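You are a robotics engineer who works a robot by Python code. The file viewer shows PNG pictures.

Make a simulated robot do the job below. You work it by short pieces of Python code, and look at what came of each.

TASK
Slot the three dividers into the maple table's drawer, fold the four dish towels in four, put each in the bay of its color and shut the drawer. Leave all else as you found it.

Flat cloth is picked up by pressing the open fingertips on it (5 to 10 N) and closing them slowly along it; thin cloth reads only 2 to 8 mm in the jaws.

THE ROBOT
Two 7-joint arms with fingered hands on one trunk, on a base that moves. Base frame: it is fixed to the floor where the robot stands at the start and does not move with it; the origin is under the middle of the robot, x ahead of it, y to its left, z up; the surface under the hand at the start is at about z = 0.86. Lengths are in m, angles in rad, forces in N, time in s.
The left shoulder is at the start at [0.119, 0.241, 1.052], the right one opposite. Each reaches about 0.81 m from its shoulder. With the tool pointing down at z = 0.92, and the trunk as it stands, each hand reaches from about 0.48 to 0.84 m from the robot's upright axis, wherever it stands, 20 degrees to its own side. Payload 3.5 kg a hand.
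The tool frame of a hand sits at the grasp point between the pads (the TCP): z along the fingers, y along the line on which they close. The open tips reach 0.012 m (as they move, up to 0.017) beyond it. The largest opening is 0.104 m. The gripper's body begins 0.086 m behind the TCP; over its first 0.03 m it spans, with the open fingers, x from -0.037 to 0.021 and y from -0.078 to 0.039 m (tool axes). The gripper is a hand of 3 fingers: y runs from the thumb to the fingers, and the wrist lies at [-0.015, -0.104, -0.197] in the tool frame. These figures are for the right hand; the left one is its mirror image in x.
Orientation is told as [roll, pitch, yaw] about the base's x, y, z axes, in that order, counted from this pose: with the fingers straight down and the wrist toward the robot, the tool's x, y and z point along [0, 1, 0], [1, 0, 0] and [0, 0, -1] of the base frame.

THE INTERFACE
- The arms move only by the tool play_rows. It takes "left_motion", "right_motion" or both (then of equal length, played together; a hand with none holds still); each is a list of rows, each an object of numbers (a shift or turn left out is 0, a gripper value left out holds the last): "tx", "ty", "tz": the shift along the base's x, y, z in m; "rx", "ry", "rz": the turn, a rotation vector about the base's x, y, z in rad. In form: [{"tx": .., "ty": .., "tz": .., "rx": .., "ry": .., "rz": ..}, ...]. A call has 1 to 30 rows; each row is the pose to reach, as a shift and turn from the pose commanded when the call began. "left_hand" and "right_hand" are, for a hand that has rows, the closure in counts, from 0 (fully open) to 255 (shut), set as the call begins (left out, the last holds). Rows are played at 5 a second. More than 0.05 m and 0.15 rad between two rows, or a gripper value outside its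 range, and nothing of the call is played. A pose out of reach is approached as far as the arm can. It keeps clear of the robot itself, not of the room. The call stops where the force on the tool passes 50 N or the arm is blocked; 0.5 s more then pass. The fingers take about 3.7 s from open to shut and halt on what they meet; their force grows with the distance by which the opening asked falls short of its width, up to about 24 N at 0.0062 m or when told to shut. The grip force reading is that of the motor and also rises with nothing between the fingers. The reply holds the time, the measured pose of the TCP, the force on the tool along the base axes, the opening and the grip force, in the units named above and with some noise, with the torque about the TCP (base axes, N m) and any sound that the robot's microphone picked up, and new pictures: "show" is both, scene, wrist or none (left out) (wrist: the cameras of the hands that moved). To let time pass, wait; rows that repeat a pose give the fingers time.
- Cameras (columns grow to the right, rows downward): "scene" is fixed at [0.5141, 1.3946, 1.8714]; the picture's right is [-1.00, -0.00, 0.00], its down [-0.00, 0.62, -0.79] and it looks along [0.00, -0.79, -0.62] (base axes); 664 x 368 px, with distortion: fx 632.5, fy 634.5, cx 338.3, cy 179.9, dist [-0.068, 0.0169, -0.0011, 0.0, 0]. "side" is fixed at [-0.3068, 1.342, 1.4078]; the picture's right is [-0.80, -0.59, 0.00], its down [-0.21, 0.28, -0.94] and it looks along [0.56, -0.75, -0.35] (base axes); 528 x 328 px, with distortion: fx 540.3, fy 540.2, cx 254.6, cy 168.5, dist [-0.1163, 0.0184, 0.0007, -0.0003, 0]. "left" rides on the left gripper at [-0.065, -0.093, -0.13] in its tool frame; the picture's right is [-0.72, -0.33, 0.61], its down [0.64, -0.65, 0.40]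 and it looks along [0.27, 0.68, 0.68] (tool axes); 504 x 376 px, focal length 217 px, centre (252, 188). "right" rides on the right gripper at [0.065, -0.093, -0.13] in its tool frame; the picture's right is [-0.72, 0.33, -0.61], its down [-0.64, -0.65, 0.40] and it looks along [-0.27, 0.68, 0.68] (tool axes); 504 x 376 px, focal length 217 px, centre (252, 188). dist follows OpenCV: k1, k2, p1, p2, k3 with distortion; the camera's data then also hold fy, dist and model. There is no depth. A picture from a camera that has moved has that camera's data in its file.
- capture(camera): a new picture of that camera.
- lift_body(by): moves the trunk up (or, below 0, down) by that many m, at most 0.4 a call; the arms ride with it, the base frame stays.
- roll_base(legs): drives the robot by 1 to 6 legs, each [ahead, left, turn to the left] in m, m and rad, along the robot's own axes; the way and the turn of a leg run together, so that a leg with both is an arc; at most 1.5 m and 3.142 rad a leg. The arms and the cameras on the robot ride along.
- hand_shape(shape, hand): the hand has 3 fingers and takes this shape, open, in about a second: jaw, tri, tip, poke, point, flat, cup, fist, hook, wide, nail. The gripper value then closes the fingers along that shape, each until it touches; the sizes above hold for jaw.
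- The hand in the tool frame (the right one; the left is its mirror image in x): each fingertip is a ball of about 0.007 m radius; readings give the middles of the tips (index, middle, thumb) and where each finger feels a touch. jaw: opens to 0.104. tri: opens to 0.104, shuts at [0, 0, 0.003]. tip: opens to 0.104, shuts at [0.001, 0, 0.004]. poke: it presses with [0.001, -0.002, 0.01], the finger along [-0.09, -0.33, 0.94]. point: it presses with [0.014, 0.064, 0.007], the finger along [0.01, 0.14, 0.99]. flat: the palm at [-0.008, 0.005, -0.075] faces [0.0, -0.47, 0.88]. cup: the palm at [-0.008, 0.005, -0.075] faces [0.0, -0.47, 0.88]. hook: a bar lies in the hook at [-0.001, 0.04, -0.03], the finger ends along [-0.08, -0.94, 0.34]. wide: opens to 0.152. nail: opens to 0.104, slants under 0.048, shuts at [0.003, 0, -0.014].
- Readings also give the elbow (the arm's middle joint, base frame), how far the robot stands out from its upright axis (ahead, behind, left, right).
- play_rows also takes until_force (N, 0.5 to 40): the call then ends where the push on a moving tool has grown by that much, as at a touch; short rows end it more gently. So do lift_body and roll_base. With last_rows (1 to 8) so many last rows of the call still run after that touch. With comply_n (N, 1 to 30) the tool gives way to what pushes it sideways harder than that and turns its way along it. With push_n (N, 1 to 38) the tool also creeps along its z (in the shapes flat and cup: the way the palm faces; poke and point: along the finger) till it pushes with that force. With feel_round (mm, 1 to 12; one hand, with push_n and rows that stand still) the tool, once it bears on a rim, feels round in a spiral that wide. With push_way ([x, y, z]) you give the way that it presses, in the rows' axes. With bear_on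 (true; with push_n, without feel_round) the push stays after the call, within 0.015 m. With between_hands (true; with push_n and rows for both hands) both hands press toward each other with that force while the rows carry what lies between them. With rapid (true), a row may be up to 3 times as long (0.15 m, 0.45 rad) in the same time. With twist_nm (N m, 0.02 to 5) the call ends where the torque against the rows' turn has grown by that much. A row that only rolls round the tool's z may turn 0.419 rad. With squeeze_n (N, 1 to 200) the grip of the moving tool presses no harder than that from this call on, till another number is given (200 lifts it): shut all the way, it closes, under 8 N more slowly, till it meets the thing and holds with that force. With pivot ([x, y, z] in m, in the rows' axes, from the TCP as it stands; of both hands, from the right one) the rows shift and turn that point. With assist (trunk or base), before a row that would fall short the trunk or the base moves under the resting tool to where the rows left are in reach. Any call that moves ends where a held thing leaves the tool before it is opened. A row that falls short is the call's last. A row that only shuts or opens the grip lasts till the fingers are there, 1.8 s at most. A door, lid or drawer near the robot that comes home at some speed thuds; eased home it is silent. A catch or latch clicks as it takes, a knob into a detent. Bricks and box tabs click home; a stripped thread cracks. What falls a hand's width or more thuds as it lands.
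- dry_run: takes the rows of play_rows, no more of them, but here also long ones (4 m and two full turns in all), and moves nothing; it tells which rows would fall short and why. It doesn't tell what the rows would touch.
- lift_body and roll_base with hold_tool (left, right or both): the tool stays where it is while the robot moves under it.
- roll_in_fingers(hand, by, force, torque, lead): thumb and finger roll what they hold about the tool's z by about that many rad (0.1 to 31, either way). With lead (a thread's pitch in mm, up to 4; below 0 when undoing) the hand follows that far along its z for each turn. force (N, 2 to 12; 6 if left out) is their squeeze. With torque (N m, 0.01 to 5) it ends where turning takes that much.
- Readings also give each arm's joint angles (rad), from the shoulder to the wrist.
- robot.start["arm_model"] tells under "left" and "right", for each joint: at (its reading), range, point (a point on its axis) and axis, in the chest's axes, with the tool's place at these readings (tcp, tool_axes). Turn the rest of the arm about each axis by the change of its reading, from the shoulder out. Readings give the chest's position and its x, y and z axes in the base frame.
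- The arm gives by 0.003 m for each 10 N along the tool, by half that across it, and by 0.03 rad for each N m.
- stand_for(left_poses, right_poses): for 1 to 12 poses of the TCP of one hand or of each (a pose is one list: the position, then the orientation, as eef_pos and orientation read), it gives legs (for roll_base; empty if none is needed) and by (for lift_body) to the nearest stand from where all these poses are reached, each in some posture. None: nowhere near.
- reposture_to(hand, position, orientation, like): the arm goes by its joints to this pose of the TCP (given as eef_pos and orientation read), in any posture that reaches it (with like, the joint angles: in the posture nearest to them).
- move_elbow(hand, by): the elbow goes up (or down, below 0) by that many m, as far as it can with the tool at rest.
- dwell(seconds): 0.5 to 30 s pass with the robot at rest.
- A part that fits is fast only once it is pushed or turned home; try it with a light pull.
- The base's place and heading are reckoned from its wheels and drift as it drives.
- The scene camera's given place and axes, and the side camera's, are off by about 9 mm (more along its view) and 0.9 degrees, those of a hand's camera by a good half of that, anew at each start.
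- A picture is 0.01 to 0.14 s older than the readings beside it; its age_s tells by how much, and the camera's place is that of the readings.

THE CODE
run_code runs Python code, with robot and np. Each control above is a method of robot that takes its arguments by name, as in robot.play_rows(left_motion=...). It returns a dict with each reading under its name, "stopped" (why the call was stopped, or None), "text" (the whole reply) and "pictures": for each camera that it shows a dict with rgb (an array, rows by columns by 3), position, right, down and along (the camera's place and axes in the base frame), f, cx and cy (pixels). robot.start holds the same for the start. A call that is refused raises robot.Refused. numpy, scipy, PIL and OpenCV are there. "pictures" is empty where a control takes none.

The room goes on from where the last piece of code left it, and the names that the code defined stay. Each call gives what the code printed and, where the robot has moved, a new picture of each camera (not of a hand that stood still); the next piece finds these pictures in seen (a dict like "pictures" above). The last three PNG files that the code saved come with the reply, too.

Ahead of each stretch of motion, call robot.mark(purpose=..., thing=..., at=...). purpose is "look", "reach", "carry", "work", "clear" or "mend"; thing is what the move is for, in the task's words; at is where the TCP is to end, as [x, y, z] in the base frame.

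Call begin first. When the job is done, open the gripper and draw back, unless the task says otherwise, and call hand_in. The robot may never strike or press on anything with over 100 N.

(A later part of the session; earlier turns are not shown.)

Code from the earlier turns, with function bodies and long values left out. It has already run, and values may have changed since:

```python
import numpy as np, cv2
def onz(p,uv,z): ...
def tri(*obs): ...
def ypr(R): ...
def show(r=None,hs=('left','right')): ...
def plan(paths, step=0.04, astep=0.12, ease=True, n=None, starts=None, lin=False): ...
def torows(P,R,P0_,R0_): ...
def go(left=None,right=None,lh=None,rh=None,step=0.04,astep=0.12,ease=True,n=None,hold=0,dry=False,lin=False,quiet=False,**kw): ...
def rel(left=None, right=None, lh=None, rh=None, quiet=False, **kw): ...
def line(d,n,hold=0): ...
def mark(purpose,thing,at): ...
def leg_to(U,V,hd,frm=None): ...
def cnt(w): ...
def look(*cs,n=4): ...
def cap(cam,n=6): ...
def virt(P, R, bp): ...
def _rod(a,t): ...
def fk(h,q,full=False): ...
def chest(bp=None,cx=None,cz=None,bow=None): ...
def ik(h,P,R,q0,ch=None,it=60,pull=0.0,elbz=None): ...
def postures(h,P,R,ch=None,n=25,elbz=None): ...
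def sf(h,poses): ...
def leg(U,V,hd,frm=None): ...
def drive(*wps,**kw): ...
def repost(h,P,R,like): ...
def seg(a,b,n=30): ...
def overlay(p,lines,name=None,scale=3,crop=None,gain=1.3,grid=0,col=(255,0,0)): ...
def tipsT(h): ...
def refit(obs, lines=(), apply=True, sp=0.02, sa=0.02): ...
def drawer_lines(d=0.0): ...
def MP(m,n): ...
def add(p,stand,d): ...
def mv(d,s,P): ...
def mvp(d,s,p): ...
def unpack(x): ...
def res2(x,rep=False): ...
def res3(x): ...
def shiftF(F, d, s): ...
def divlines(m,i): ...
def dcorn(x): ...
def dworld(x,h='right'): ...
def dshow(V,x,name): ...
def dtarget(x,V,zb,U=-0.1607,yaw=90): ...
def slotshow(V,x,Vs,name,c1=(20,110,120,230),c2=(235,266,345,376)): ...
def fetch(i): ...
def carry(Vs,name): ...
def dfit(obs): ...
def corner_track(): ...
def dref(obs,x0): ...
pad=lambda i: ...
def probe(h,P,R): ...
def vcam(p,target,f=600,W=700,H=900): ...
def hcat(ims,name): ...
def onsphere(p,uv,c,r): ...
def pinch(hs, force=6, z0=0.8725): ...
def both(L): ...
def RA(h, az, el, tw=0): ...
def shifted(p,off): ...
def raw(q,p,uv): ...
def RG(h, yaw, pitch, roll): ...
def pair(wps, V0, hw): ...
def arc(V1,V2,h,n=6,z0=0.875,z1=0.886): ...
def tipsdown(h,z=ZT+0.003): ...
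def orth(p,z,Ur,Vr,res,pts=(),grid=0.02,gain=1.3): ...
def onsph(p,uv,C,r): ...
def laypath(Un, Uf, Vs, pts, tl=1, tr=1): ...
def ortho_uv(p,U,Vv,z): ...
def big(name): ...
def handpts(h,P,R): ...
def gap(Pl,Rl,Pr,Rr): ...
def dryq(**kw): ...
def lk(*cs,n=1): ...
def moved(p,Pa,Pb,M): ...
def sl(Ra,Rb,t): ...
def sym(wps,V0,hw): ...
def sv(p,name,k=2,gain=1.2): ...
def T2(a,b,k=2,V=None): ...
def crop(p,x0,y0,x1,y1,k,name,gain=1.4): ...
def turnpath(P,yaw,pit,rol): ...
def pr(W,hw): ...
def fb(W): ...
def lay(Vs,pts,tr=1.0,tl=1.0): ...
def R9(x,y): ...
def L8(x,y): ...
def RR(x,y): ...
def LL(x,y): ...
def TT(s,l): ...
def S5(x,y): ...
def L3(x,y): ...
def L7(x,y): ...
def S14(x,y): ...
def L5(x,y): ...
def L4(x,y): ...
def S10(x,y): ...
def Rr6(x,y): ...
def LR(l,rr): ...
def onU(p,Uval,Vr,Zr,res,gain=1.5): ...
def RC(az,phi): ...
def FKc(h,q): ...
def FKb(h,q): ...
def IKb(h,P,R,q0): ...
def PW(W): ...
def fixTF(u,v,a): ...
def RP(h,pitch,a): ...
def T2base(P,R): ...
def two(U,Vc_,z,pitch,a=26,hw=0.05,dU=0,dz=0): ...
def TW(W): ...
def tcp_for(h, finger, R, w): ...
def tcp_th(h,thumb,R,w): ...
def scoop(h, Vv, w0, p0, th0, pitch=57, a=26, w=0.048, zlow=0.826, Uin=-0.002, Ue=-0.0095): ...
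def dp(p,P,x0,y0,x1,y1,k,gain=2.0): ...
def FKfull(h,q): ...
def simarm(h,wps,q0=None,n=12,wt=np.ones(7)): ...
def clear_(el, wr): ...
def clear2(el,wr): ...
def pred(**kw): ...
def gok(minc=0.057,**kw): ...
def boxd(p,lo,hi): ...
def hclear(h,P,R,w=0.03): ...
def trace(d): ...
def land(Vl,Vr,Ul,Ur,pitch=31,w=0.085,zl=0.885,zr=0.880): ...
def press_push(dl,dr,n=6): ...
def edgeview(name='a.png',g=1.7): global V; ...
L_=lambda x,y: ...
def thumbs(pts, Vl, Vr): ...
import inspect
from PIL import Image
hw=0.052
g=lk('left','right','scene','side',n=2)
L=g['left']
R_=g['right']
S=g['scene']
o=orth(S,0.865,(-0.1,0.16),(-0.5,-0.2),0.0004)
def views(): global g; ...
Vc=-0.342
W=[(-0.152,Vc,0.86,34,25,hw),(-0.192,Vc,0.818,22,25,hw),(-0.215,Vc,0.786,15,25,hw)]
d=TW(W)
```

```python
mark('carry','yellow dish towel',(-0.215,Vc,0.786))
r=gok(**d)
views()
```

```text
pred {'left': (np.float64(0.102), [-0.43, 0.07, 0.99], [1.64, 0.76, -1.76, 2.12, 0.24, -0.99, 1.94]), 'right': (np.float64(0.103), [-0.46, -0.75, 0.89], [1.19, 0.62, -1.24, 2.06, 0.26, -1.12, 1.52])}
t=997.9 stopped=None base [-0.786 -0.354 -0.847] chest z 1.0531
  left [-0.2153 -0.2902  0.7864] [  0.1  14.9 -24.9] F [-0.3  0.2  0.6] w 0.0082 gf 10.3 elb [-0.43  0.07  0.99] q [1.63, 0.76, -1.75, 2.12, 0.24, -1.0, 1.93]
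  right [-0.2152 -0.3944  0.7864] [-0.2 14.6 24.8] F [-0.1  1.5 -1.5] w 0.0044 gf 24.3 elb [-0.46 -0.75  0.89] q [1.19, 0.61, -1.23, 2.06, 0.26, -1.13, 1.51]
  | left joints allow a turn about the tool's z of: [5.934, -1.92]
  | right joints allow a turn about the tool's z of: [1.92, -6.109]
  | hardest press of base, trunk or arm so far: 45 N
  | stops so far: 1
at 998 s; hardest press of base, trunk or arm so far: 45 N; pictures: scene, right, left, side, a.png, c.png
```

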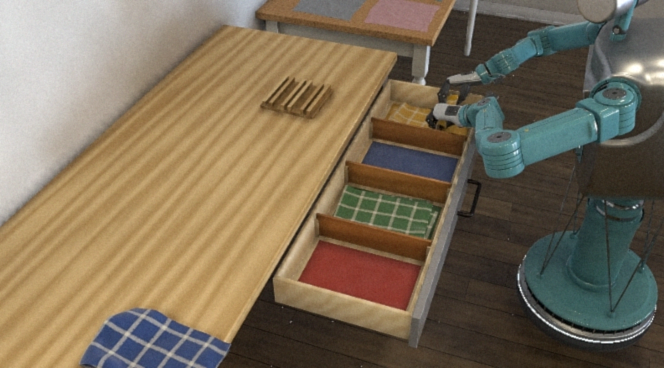

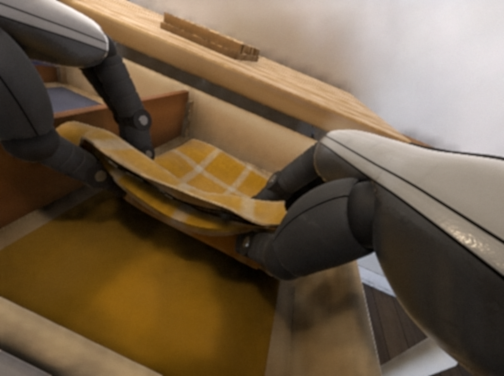

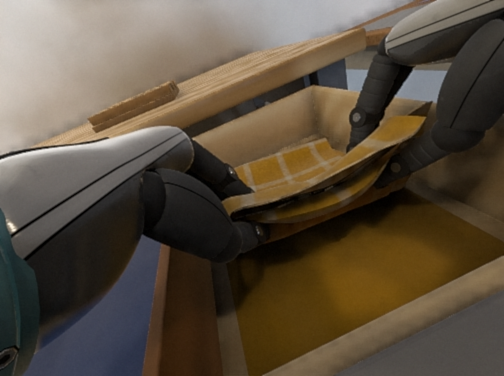

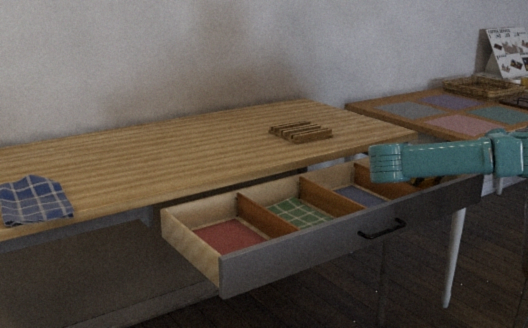

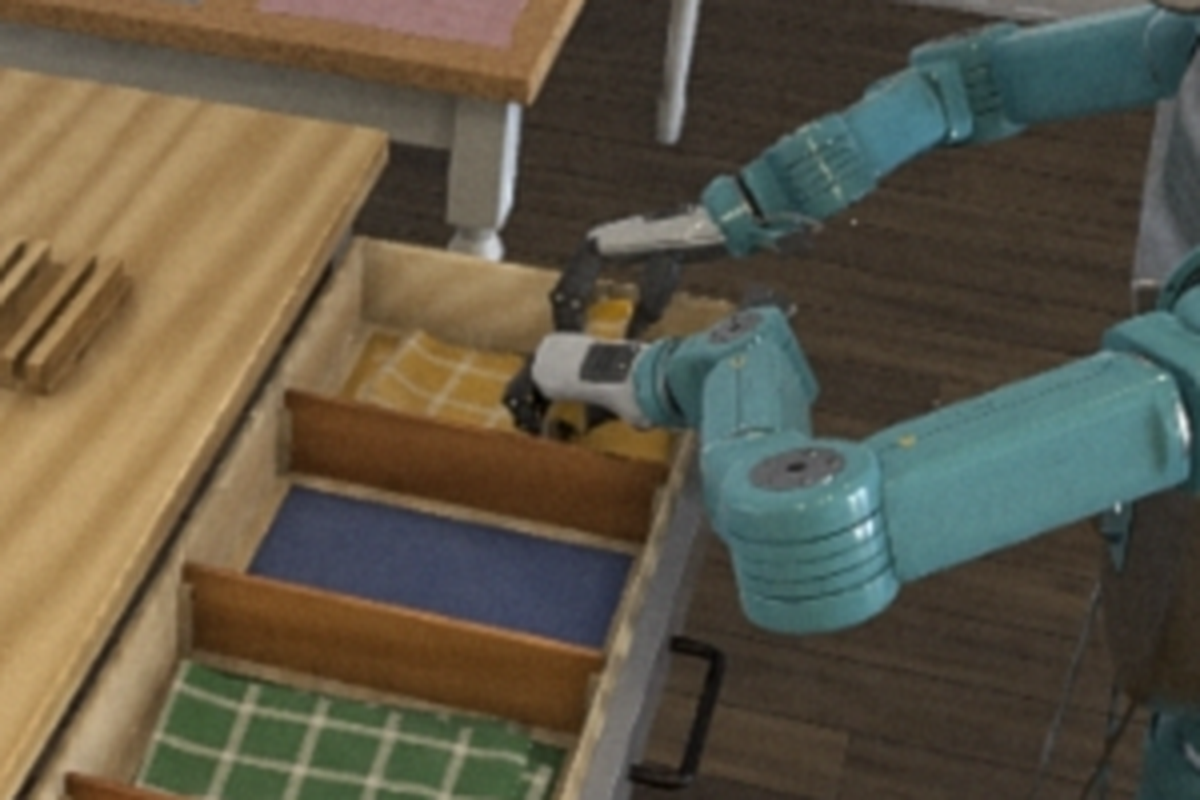

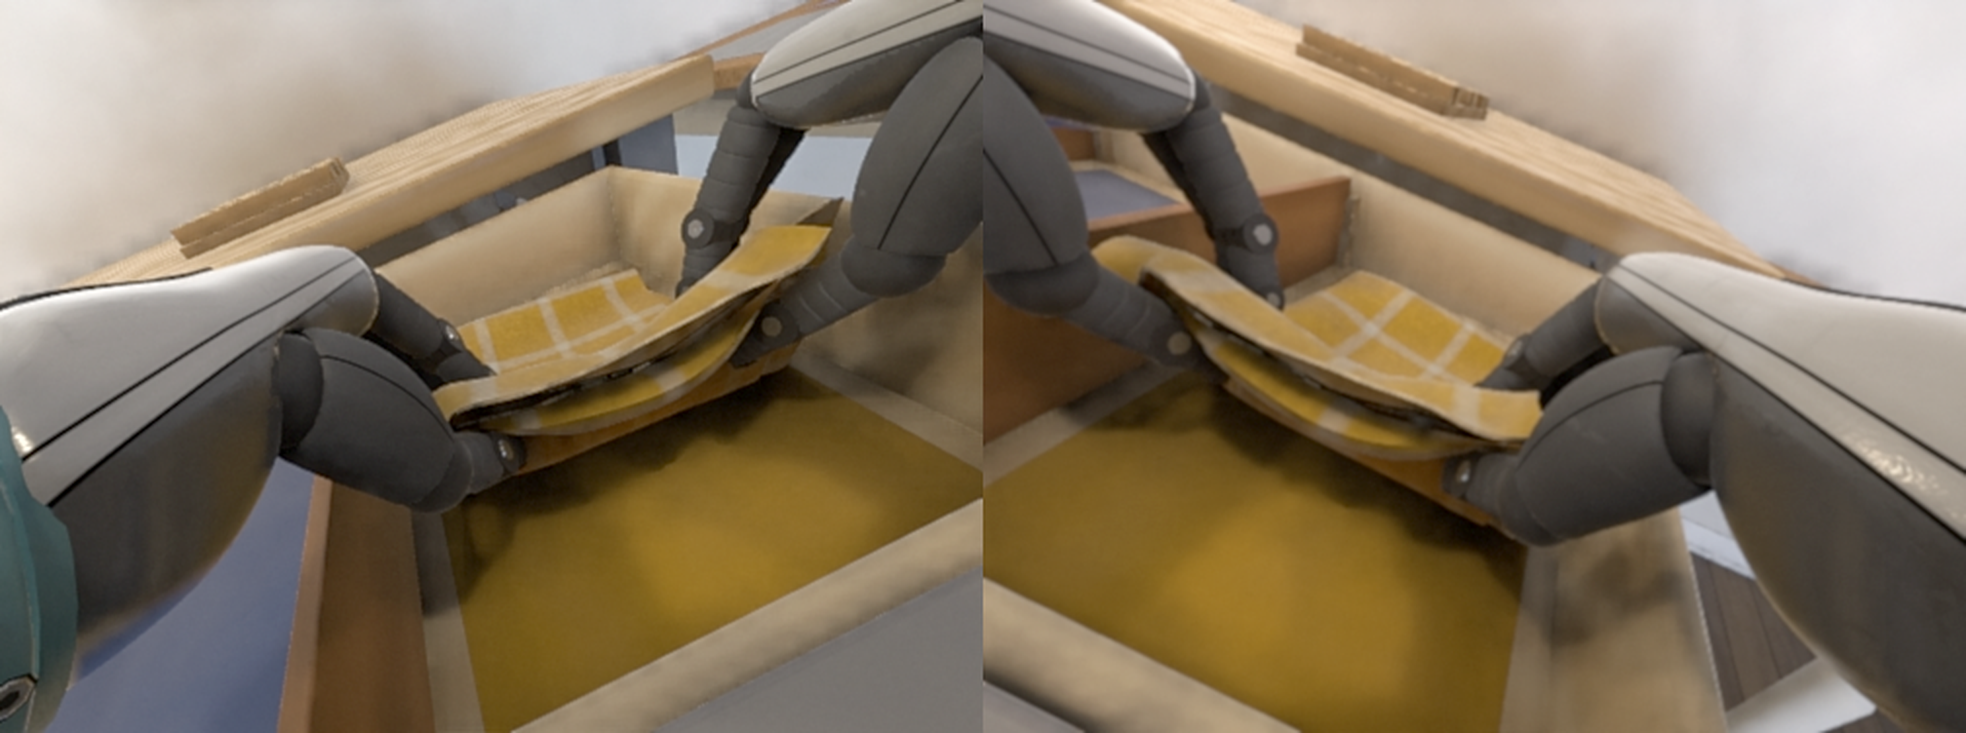

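```python
W=[(-0.235,Vc,0.802,10,25,hw),(-0.250,Vc,0.832,9,25,hw),(-0.255,Vc,0.87,9,25,hw),(-0.24,Vc,0.905,12,25,hw)]
d=TW(W)
for h in ('left','right'):
    for e in d[h]:
        print(h, np.round(e[0],3), hclear(h,e[0],e[1],0.035))
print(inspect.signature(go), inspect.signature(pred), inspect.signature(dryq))
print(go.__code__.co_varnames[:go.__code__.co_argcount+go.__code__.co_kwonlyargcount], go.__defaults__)
```

```text
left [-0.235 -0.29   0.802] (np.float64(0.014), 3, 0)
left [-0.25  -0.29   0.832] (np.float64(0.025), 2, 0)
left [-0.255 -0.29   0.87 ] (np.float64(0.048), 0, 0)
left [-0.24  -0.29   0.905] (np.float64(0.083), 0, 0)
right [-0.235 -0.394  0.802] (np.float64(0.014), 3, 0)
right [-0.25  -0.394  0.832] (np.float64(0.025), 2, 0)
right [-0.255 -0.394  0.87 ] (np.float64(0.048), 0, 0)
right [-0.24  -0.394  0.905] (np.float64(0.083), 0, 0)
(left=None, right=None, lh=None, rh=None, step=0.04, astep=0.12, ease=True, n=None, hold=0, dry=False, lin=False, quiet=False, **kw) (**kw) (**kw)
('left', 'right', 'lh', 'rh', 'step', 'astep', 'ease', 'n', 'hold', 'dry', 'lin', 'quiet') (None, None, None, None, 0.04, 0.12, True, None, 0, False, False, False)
at 998 s; hardest press of base, trunk or arm so far: 45 N; pictures: none, as the robot has not moved
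```

```python
mark('clear','yellow dish towel',(-0.24,Vc,0.905))
r=gok(**TW([(-0.217,Vc,0.786,13,25,hw)]),lh=cnt(0.033),rh=cnt(0.033),n=5,quiet=True)
r=gok(**TW(W),step=0.02)
views()
```

```text
pred {'left': (np.float64(0.109), [-0.43, 0.08, 1.06], [1.93, 0.81, -1.63, 2.28, 0.71, -1.13, 1.82]), 'right': (np.float64(0.11), [-0.43, -0.75, 0.95], [1.43, 0.6, -1.09, 2.22, 0.62, -1.43, 1.49])}
t=1001.2 stopped=None base [-0.786 -0.354 -0.847] chest z 1.0542
  left [-0.2407 -0.2908  0.9055] [ -0.3  11.8 -25.3] F [-0.1  1.   0.3] w 0.033 gf 0.1 elb [-0.43  0.08  1.06] q [1.92, 0.81, -1.63, 2.28, 0.71, -1.12, 1.82]
  right [-0.2403 -0.3937  0.905 ] [ 0.1 11.9 24.9] F [ 0.6 -0.7 -2.3] w 0.0342 gf 0.1 elb [-0.43 -0.75  0.95] q [1.42, 0.6, -1.08, 2.22, 0.61, -1.43, 1.48]
  | left joints allow a turn about the tool's z of: [0.873, -1.571]
  | right joints allow a turn about the tool's z of: [1.571, -4.189]
  | hardest press of base, trunk or arm so far: 45 N
  | stops so far: 1
at 1001 s; hardest press of base, trunk or arm so far: 45 N; pictures: scene, right, left, side, a.png, c.png
```

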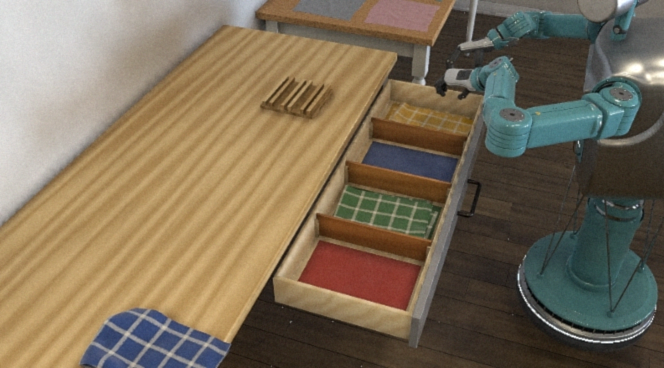

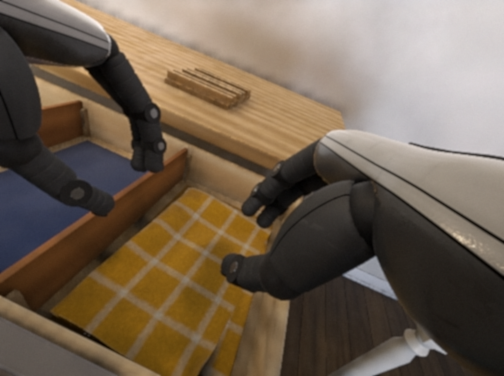

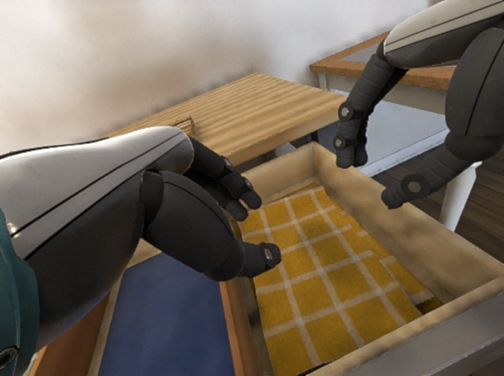

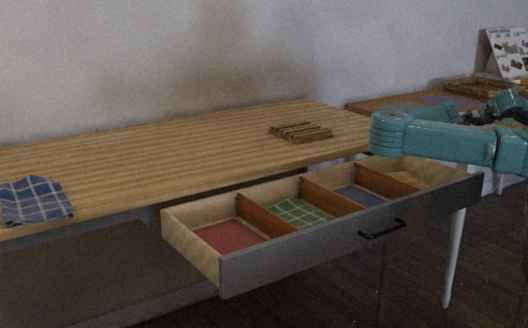

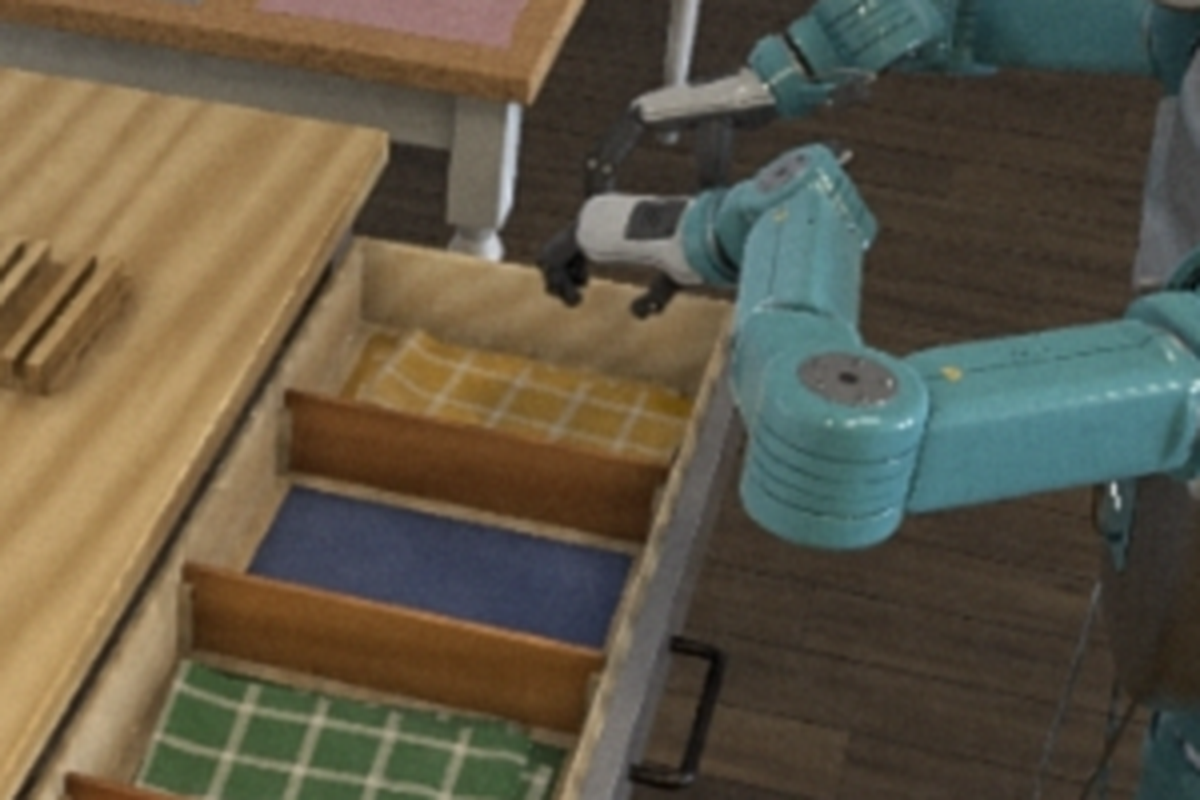

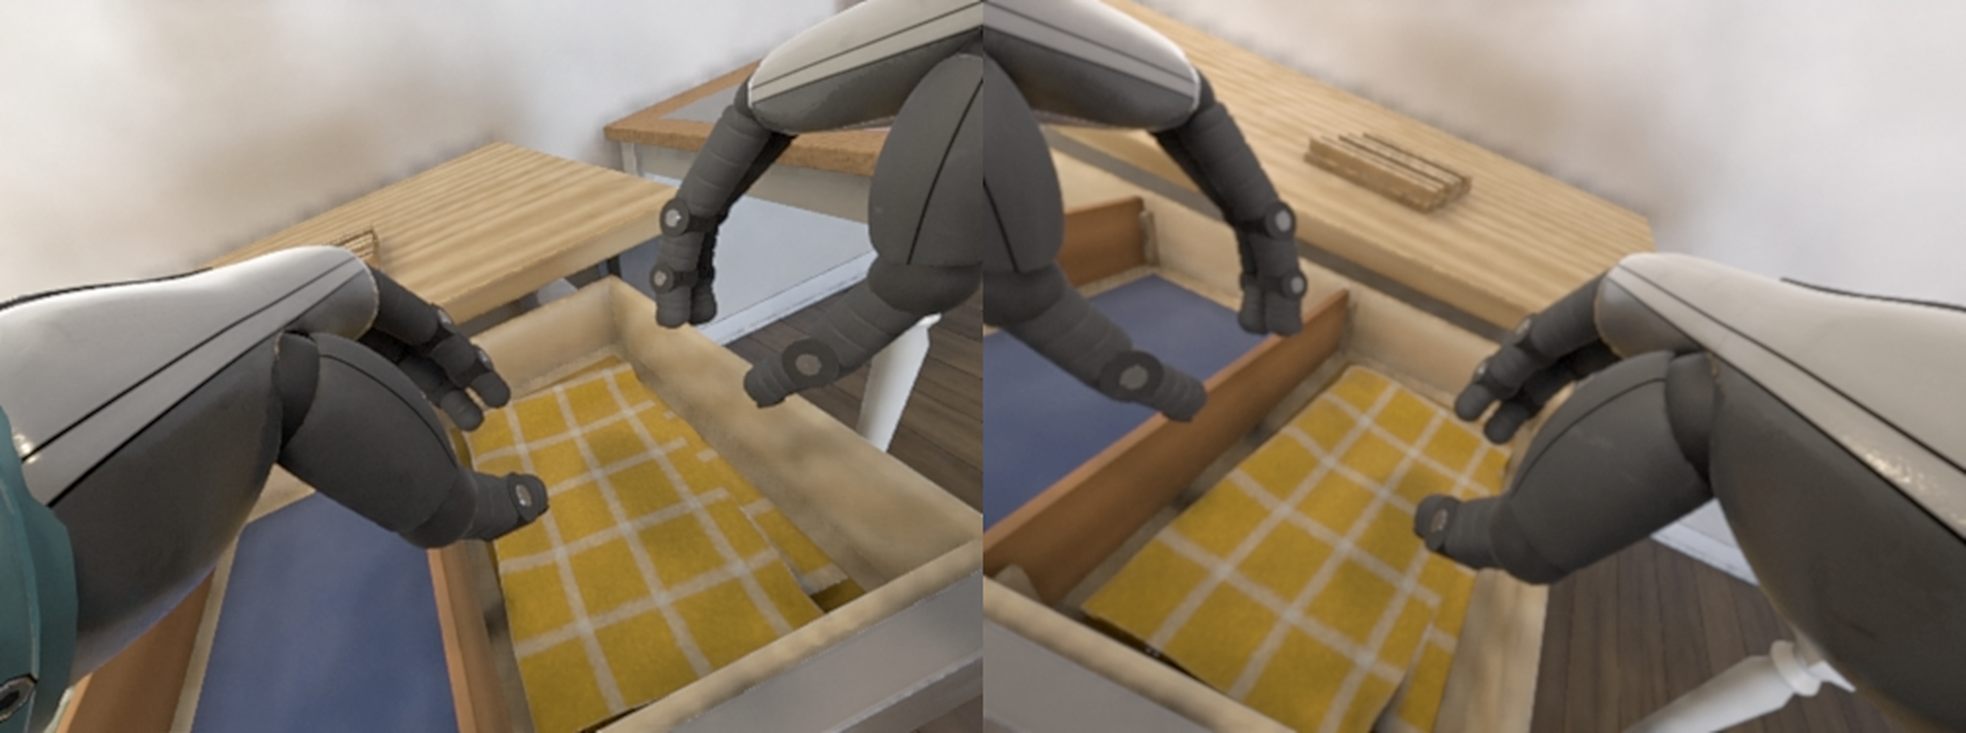

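```python
g=lk('left','right','scene','side',n=3)
hcat([orth(g['left'],0.75,(-0.34,0.0),(-0.48,-0.2),0.0004,gain=1.6),orth(g['right'],0.75,(-0.34,0.0),(-0.48,-0.2),0.0004,gain=1.6)],'a.png')
hcat([orth(g['scene'],0.867,(-0.08,0.30),(0.62,0.98),0.0005,gain=1.5),orth(g['side'],0.867,(-0.08,0.30),(0.62,0.98),0.0005,gain=2)],'b.png')
crop(g['side'],0,150,130,250,9,'c.png',gain=2.0)
```

```text
at 1001 s; hardest press of base, trunk or arm so far: 45 N; pictures: a.png, b.png, c.png
```

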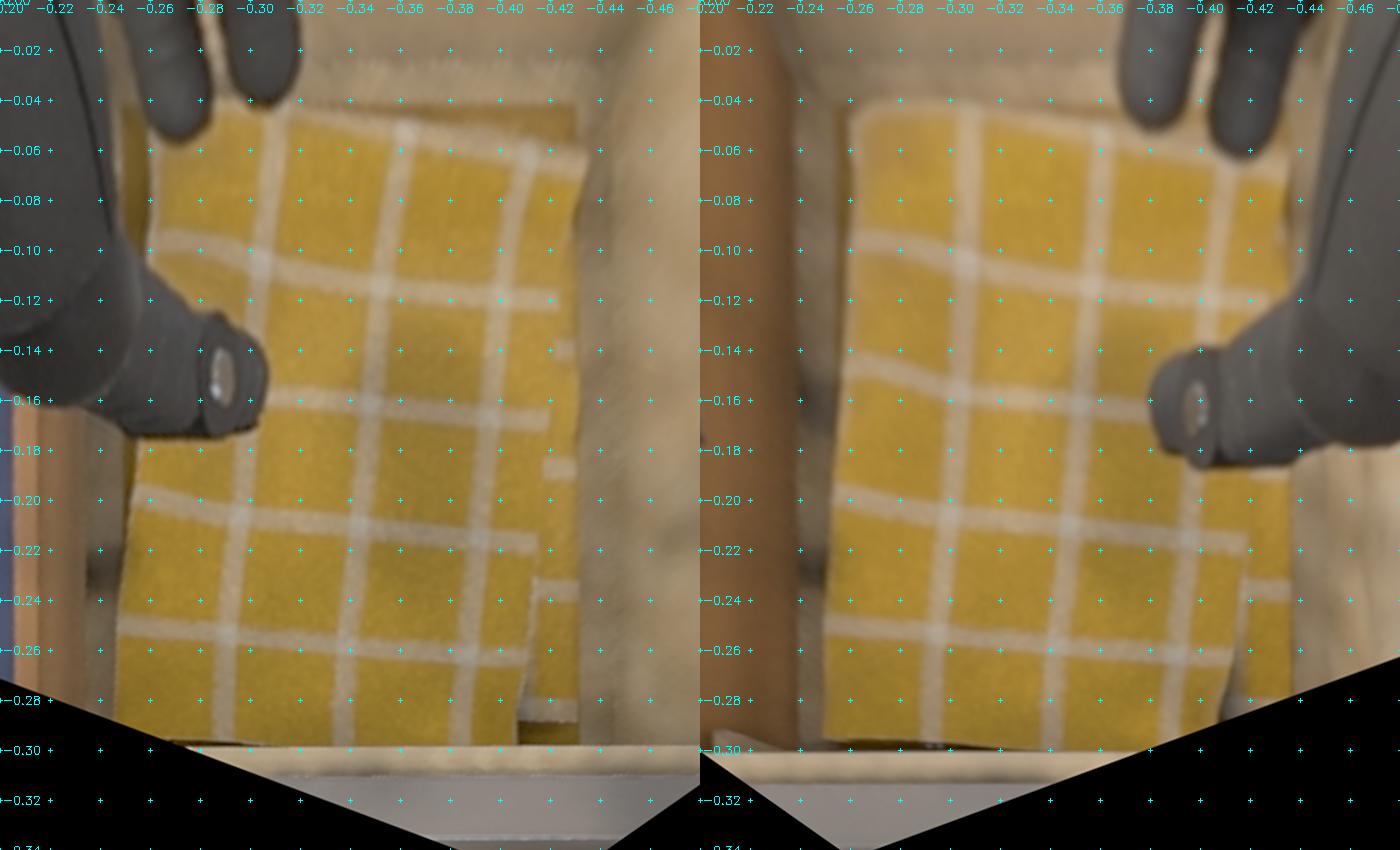

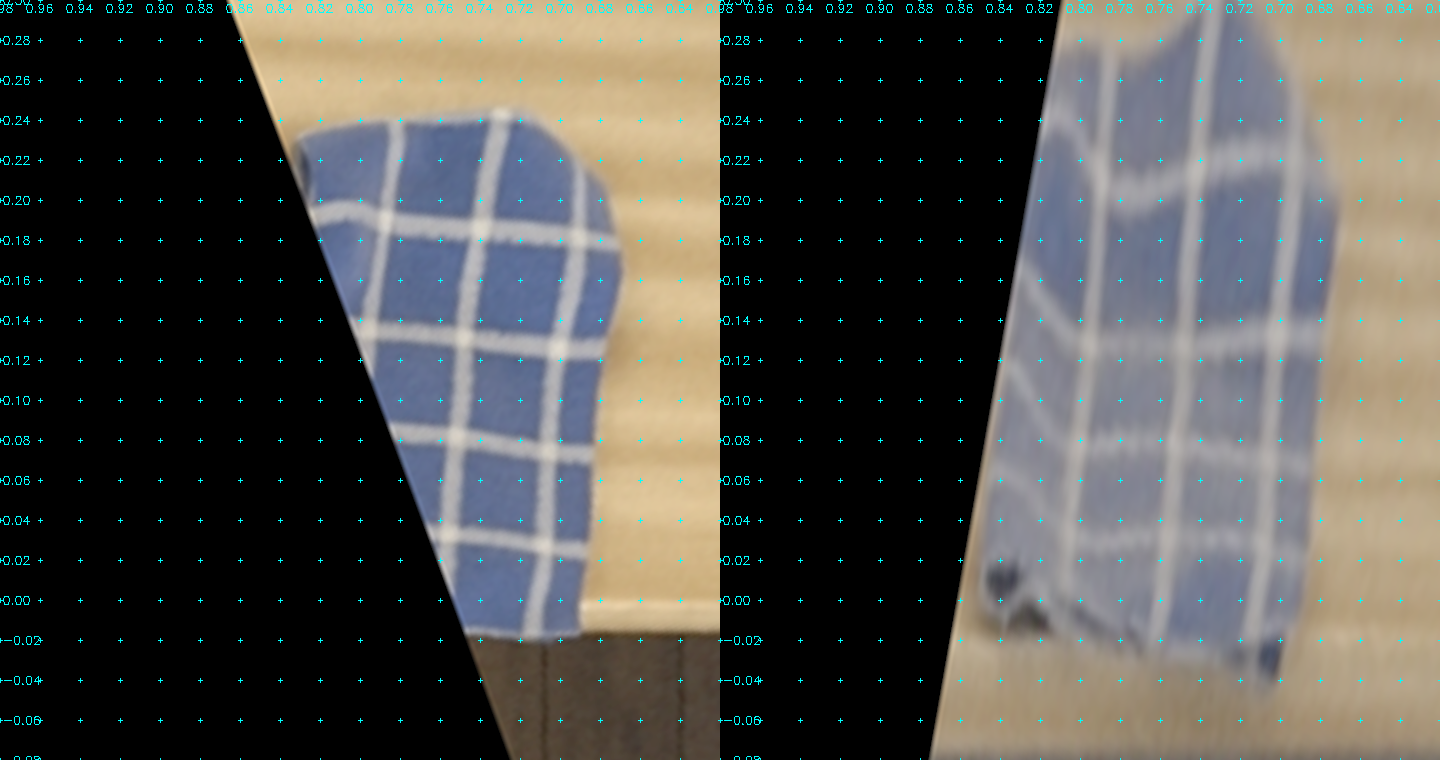

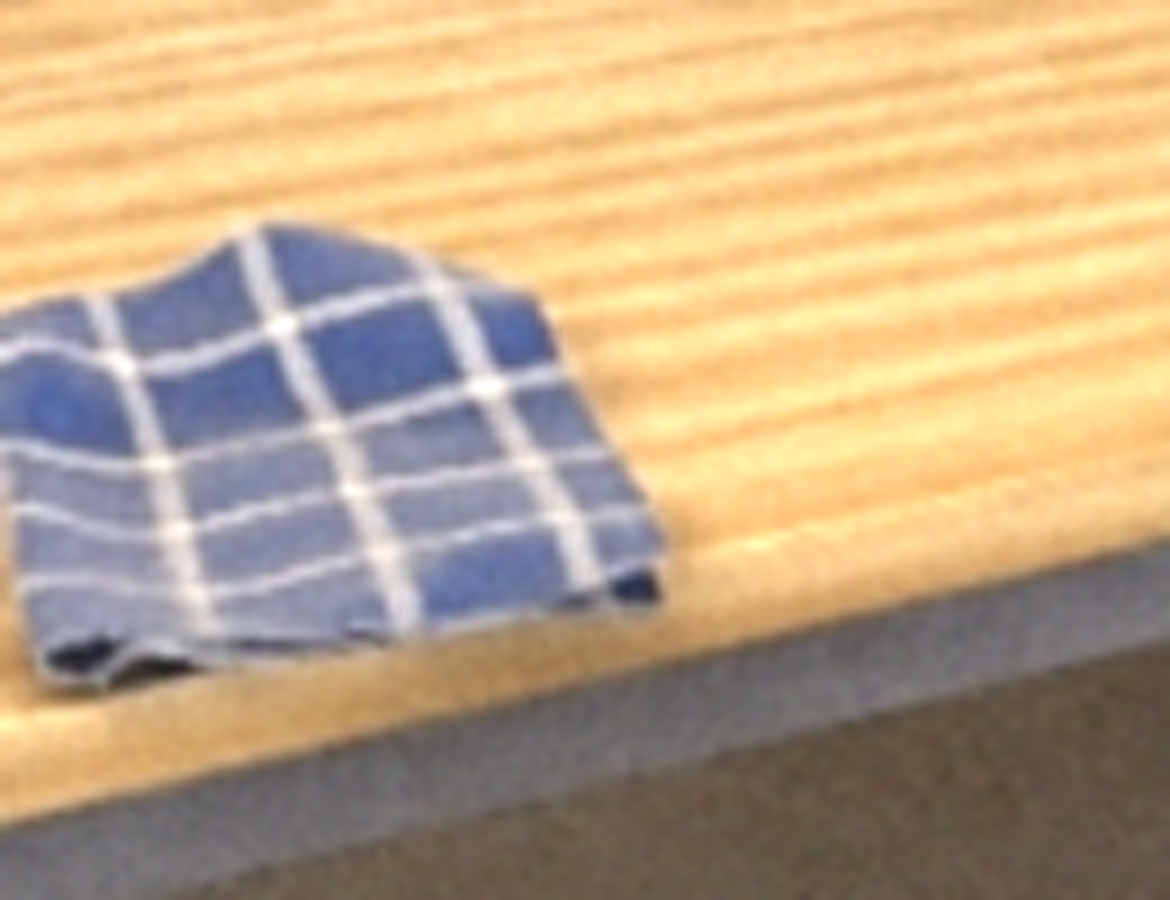

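```python
Vc=0.768
mark('reach','blue dish towel',(-0.085,Vc,0.885))
r=drive((-0.776,Vc,0))
r=gok(**TW([(-0.16,Vc,0.90,24,26,0.058),(-0.09,Vc,0.887,34,26,0.056)]),lh=cnt(0.085),rh=cnt(0.085))
g=lk('left','right','scene','side',n=2)
views()
edgeview('b.png')
```

```text
t=1007.1 stopped=None base [-0.766  0.742 -0.56 ] chest z 1.0542
  left [-0.2212  0.8056  0.9052] [  0.4  11.8 -25.4] F [-0.7  0.6  0.6] w 0.033 gf 0.1 elb [-0.42  1.18  1.06] q [1.92, 0.82, -1.63, 2.28, 0.71, -1.12, 1.82]
  right [-0.2197  0.7024  0.9047] [ 0.6 12.  24.9] F [-0.3 -0.4 -2.2] w 0.0342 gf 0.0 elb [-0.4   0.35  0.95] q [1.42, 0.6, -1.08, 2.22, 0.61, -1.43, 1.48]
  | hardest press of base, trunk or arm so far: 45 N
  | stops so far: 1
pred {'left': (np.float64(0.294), [-0.41, 1.16, 1.01], [1.69, 0.76, -1.63, 1.9, 0.08, -0.78, 1.87]), 'right': (np.float64(0.109), [-0.4, 0.37, 0.92], [1.32, 0.51, -1.16, 1.83, 0.11, -0.93, 1.44])}
t=1008.5 stopped=None base [-0.766  0.742 -0.56 ] chest z 1.0545
  left [-0.0903  0.8244  0.8865] [ -0.   33.8 -26. ] F [-0.7  0.4  0.7] w 0.0871 gf 0.1 elb [-0.41  1.17  1.01] q [1.68, 0.77, -1.61, 1.9, 0.09, -0.78, 1.85]
  right [-0.0904  0.7119  0.8873] [ 0.2 33.9 25.8] F [-1.7  0.  -1.9] w 0.0857 gf 0.0 elb [-0.4   0.37  0.92] q [1.31, 0.51, -1.14, 1.83, 0.12, -0.93, 1.42]
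  | left joints allow a turn about the tool's z of: [5.76, -2.269]
  | right joints allow a turn about the tool's z of: [2.443, -5.934]
  | hardest press of base, trunk or arm so far: 45 N
  | stops so far: 1
at 1009 s; hardest press of base, trunk or arm so far: 45 N; pictures: scene, right, left, side, a.png, c.png, b.png
```

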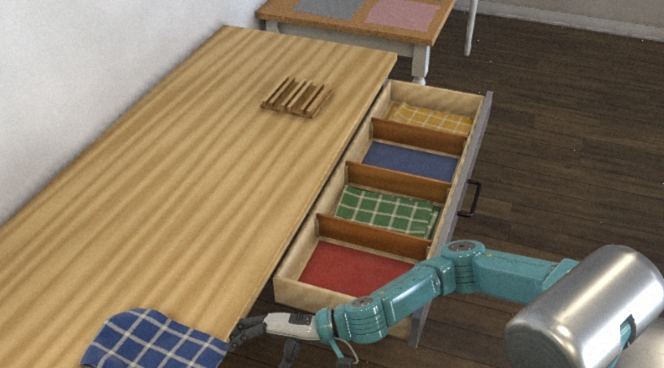

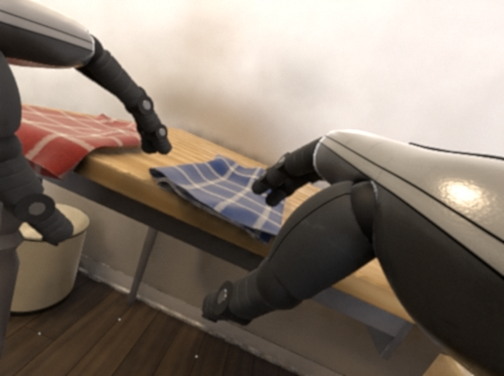

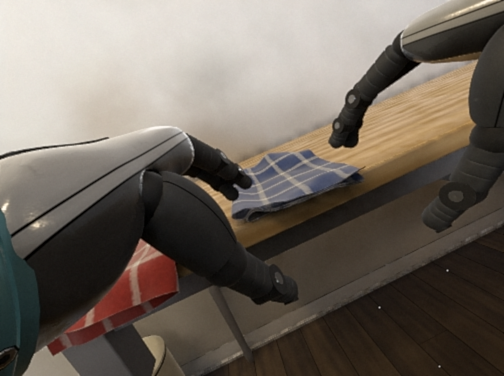

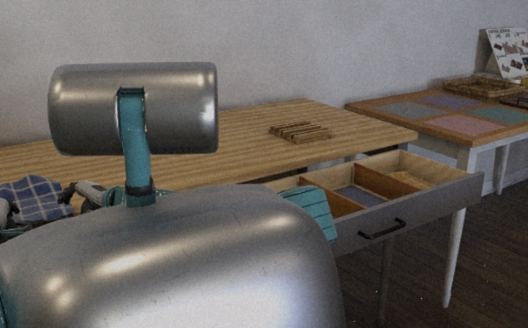

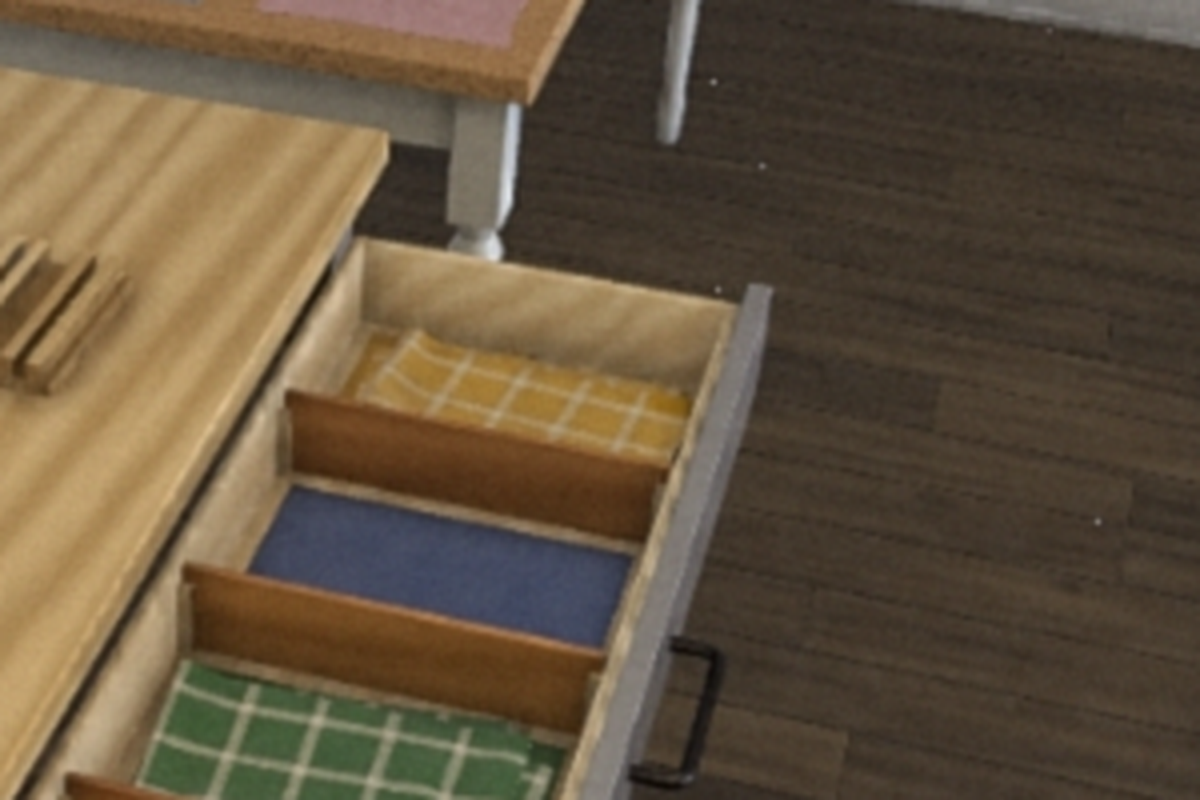

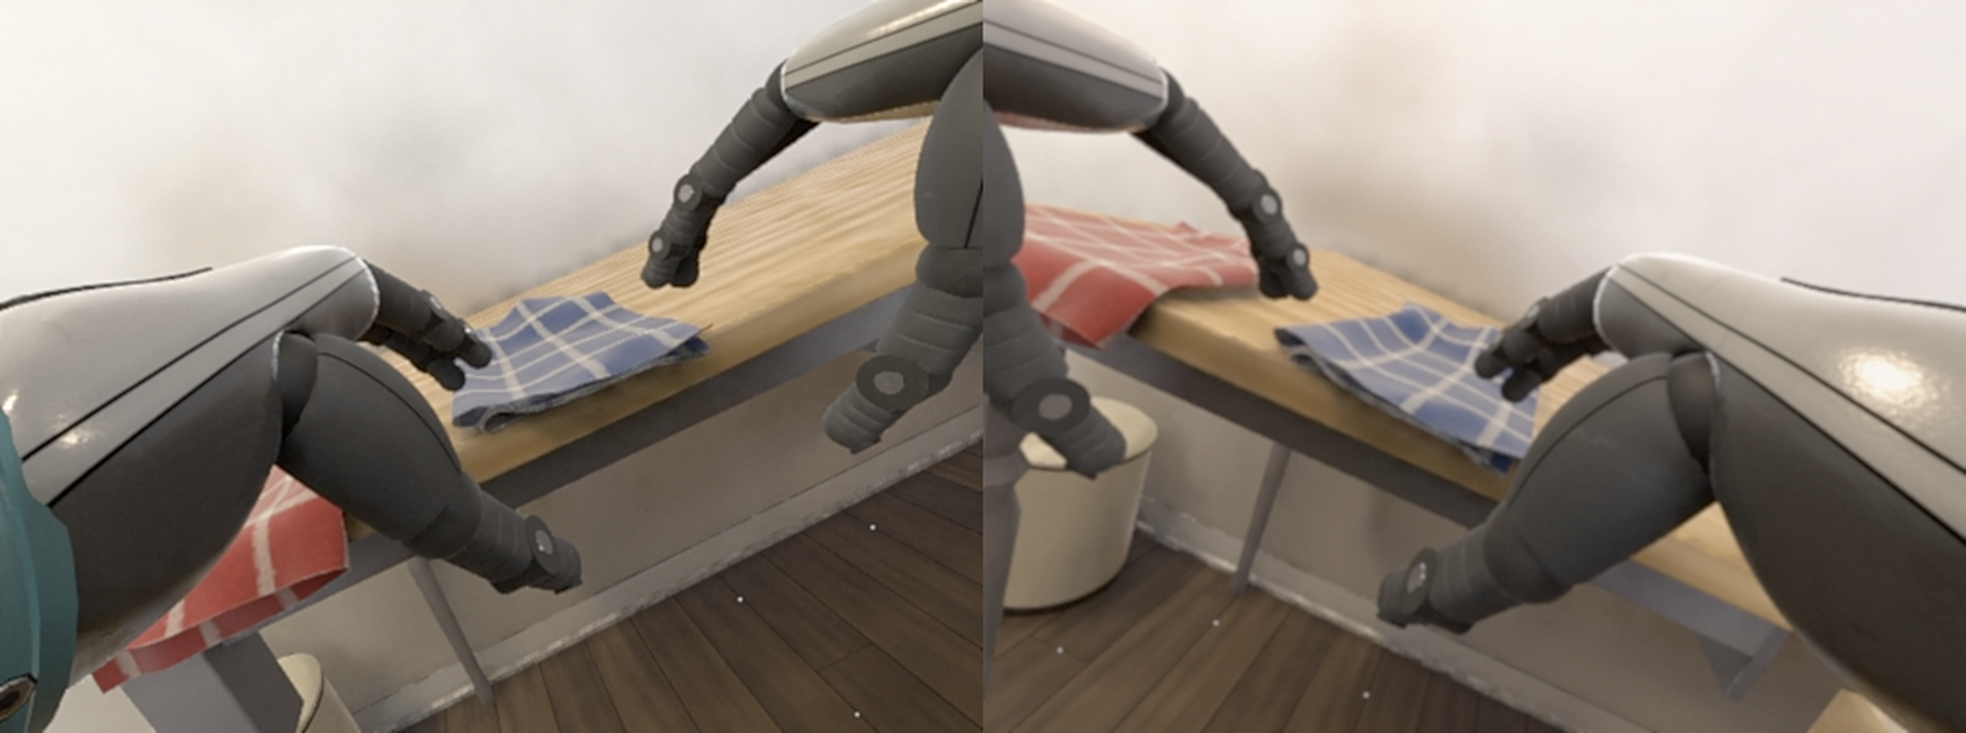

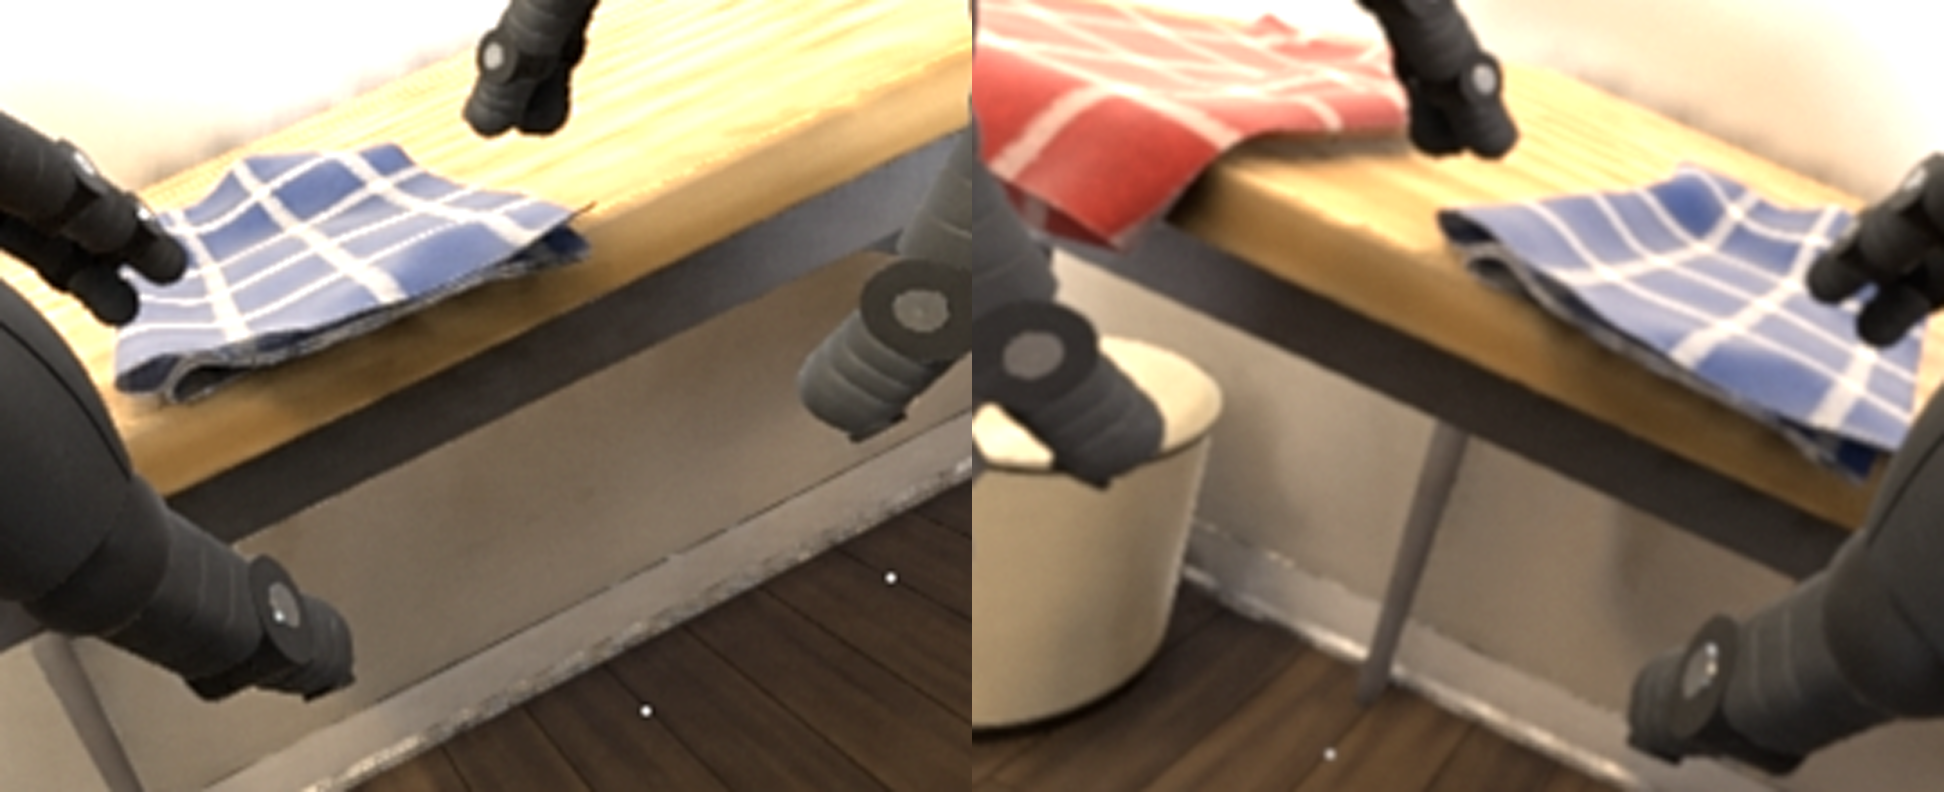

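```python
L=g['left'];R_=g['right']
lm=lambda x,y:(200+x/3.6,110+y/3.6)
rm=lambda x,y:(20+(x-972)/3.6,110+y/3.6)
for nme,a,b in [('fold',(117,385),(1440,216)),('s1',(238,340),(1575,283)),('s2',(390,300),(1685,358)),('s3',(520,240),(1830,428)),('low',(586,255),(1862,478)),('loop',(170,400),(1468,262)),('x2',(330,250),(1738,298))]:
    print(nme, tri((L,lm(*a)),(R_,rm(*b))))
for a in [(165,497),(560,316),(970,130)]: print('L edge',onz(L,lm(*a),0.83))
for b in [(1175,222),(1500,369),(1850,525)]: print('R edge',onz(R_,rm(*b),0.83))
hcat([onU(L,-0.005,(0.62,0.92),(0.80,0.93),0.00035,gain=1.8),onU(R_,-0.005,(0.62,0.92),(0.80,0.93),0.00035,gain=1.6)],'a.png')
hcat([orth(L,0.865,(-0.06,0.26),(0.64,0.90),0.0004,gain=1.6),orth(R_,0.865,(-0.06,0.26),(0.64,0.90),0.0004,gain=1.4)],'b.png')
```

```text
fold (array([-0.0071,  0.8452,  0.8723]), [0.1, 0.2])
s1 (array([0.0104, 0.8018, 0.8636]), [0.2, 0.2])
s2 (array([-0.0115,  0.7526,  0.8629]), [0.3, 0.3])
s3 (array([-0.0067,  0.7019,  0.8605]), [0.8, 0.8])
low (array([-0.0157,  0.687 ,  0.8515]), [0.7, 0.8])
loop (array([-0.0075,  0.8316,  0.8611]), [0.4, 0.4])
x2 (array([0.044 , 0.7516, 0.8716]), [0.4, 0.4])
L edge [-0.008   0.8462  0.83  ]
L edge [-0.0068  0.6966  0.83  ]
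L edge [-0.0068  0.531   0.83  ]
R edge [-0.0045  0.9381  0.83  ]
R edge [-0.0048  0.8113  0.83  ]
R edge [-0.0036  0.6828  0.83  ]
at 1009 s; hardest press of base, trunk or arm so far: 45 N; pictures: a.png, b.png
```

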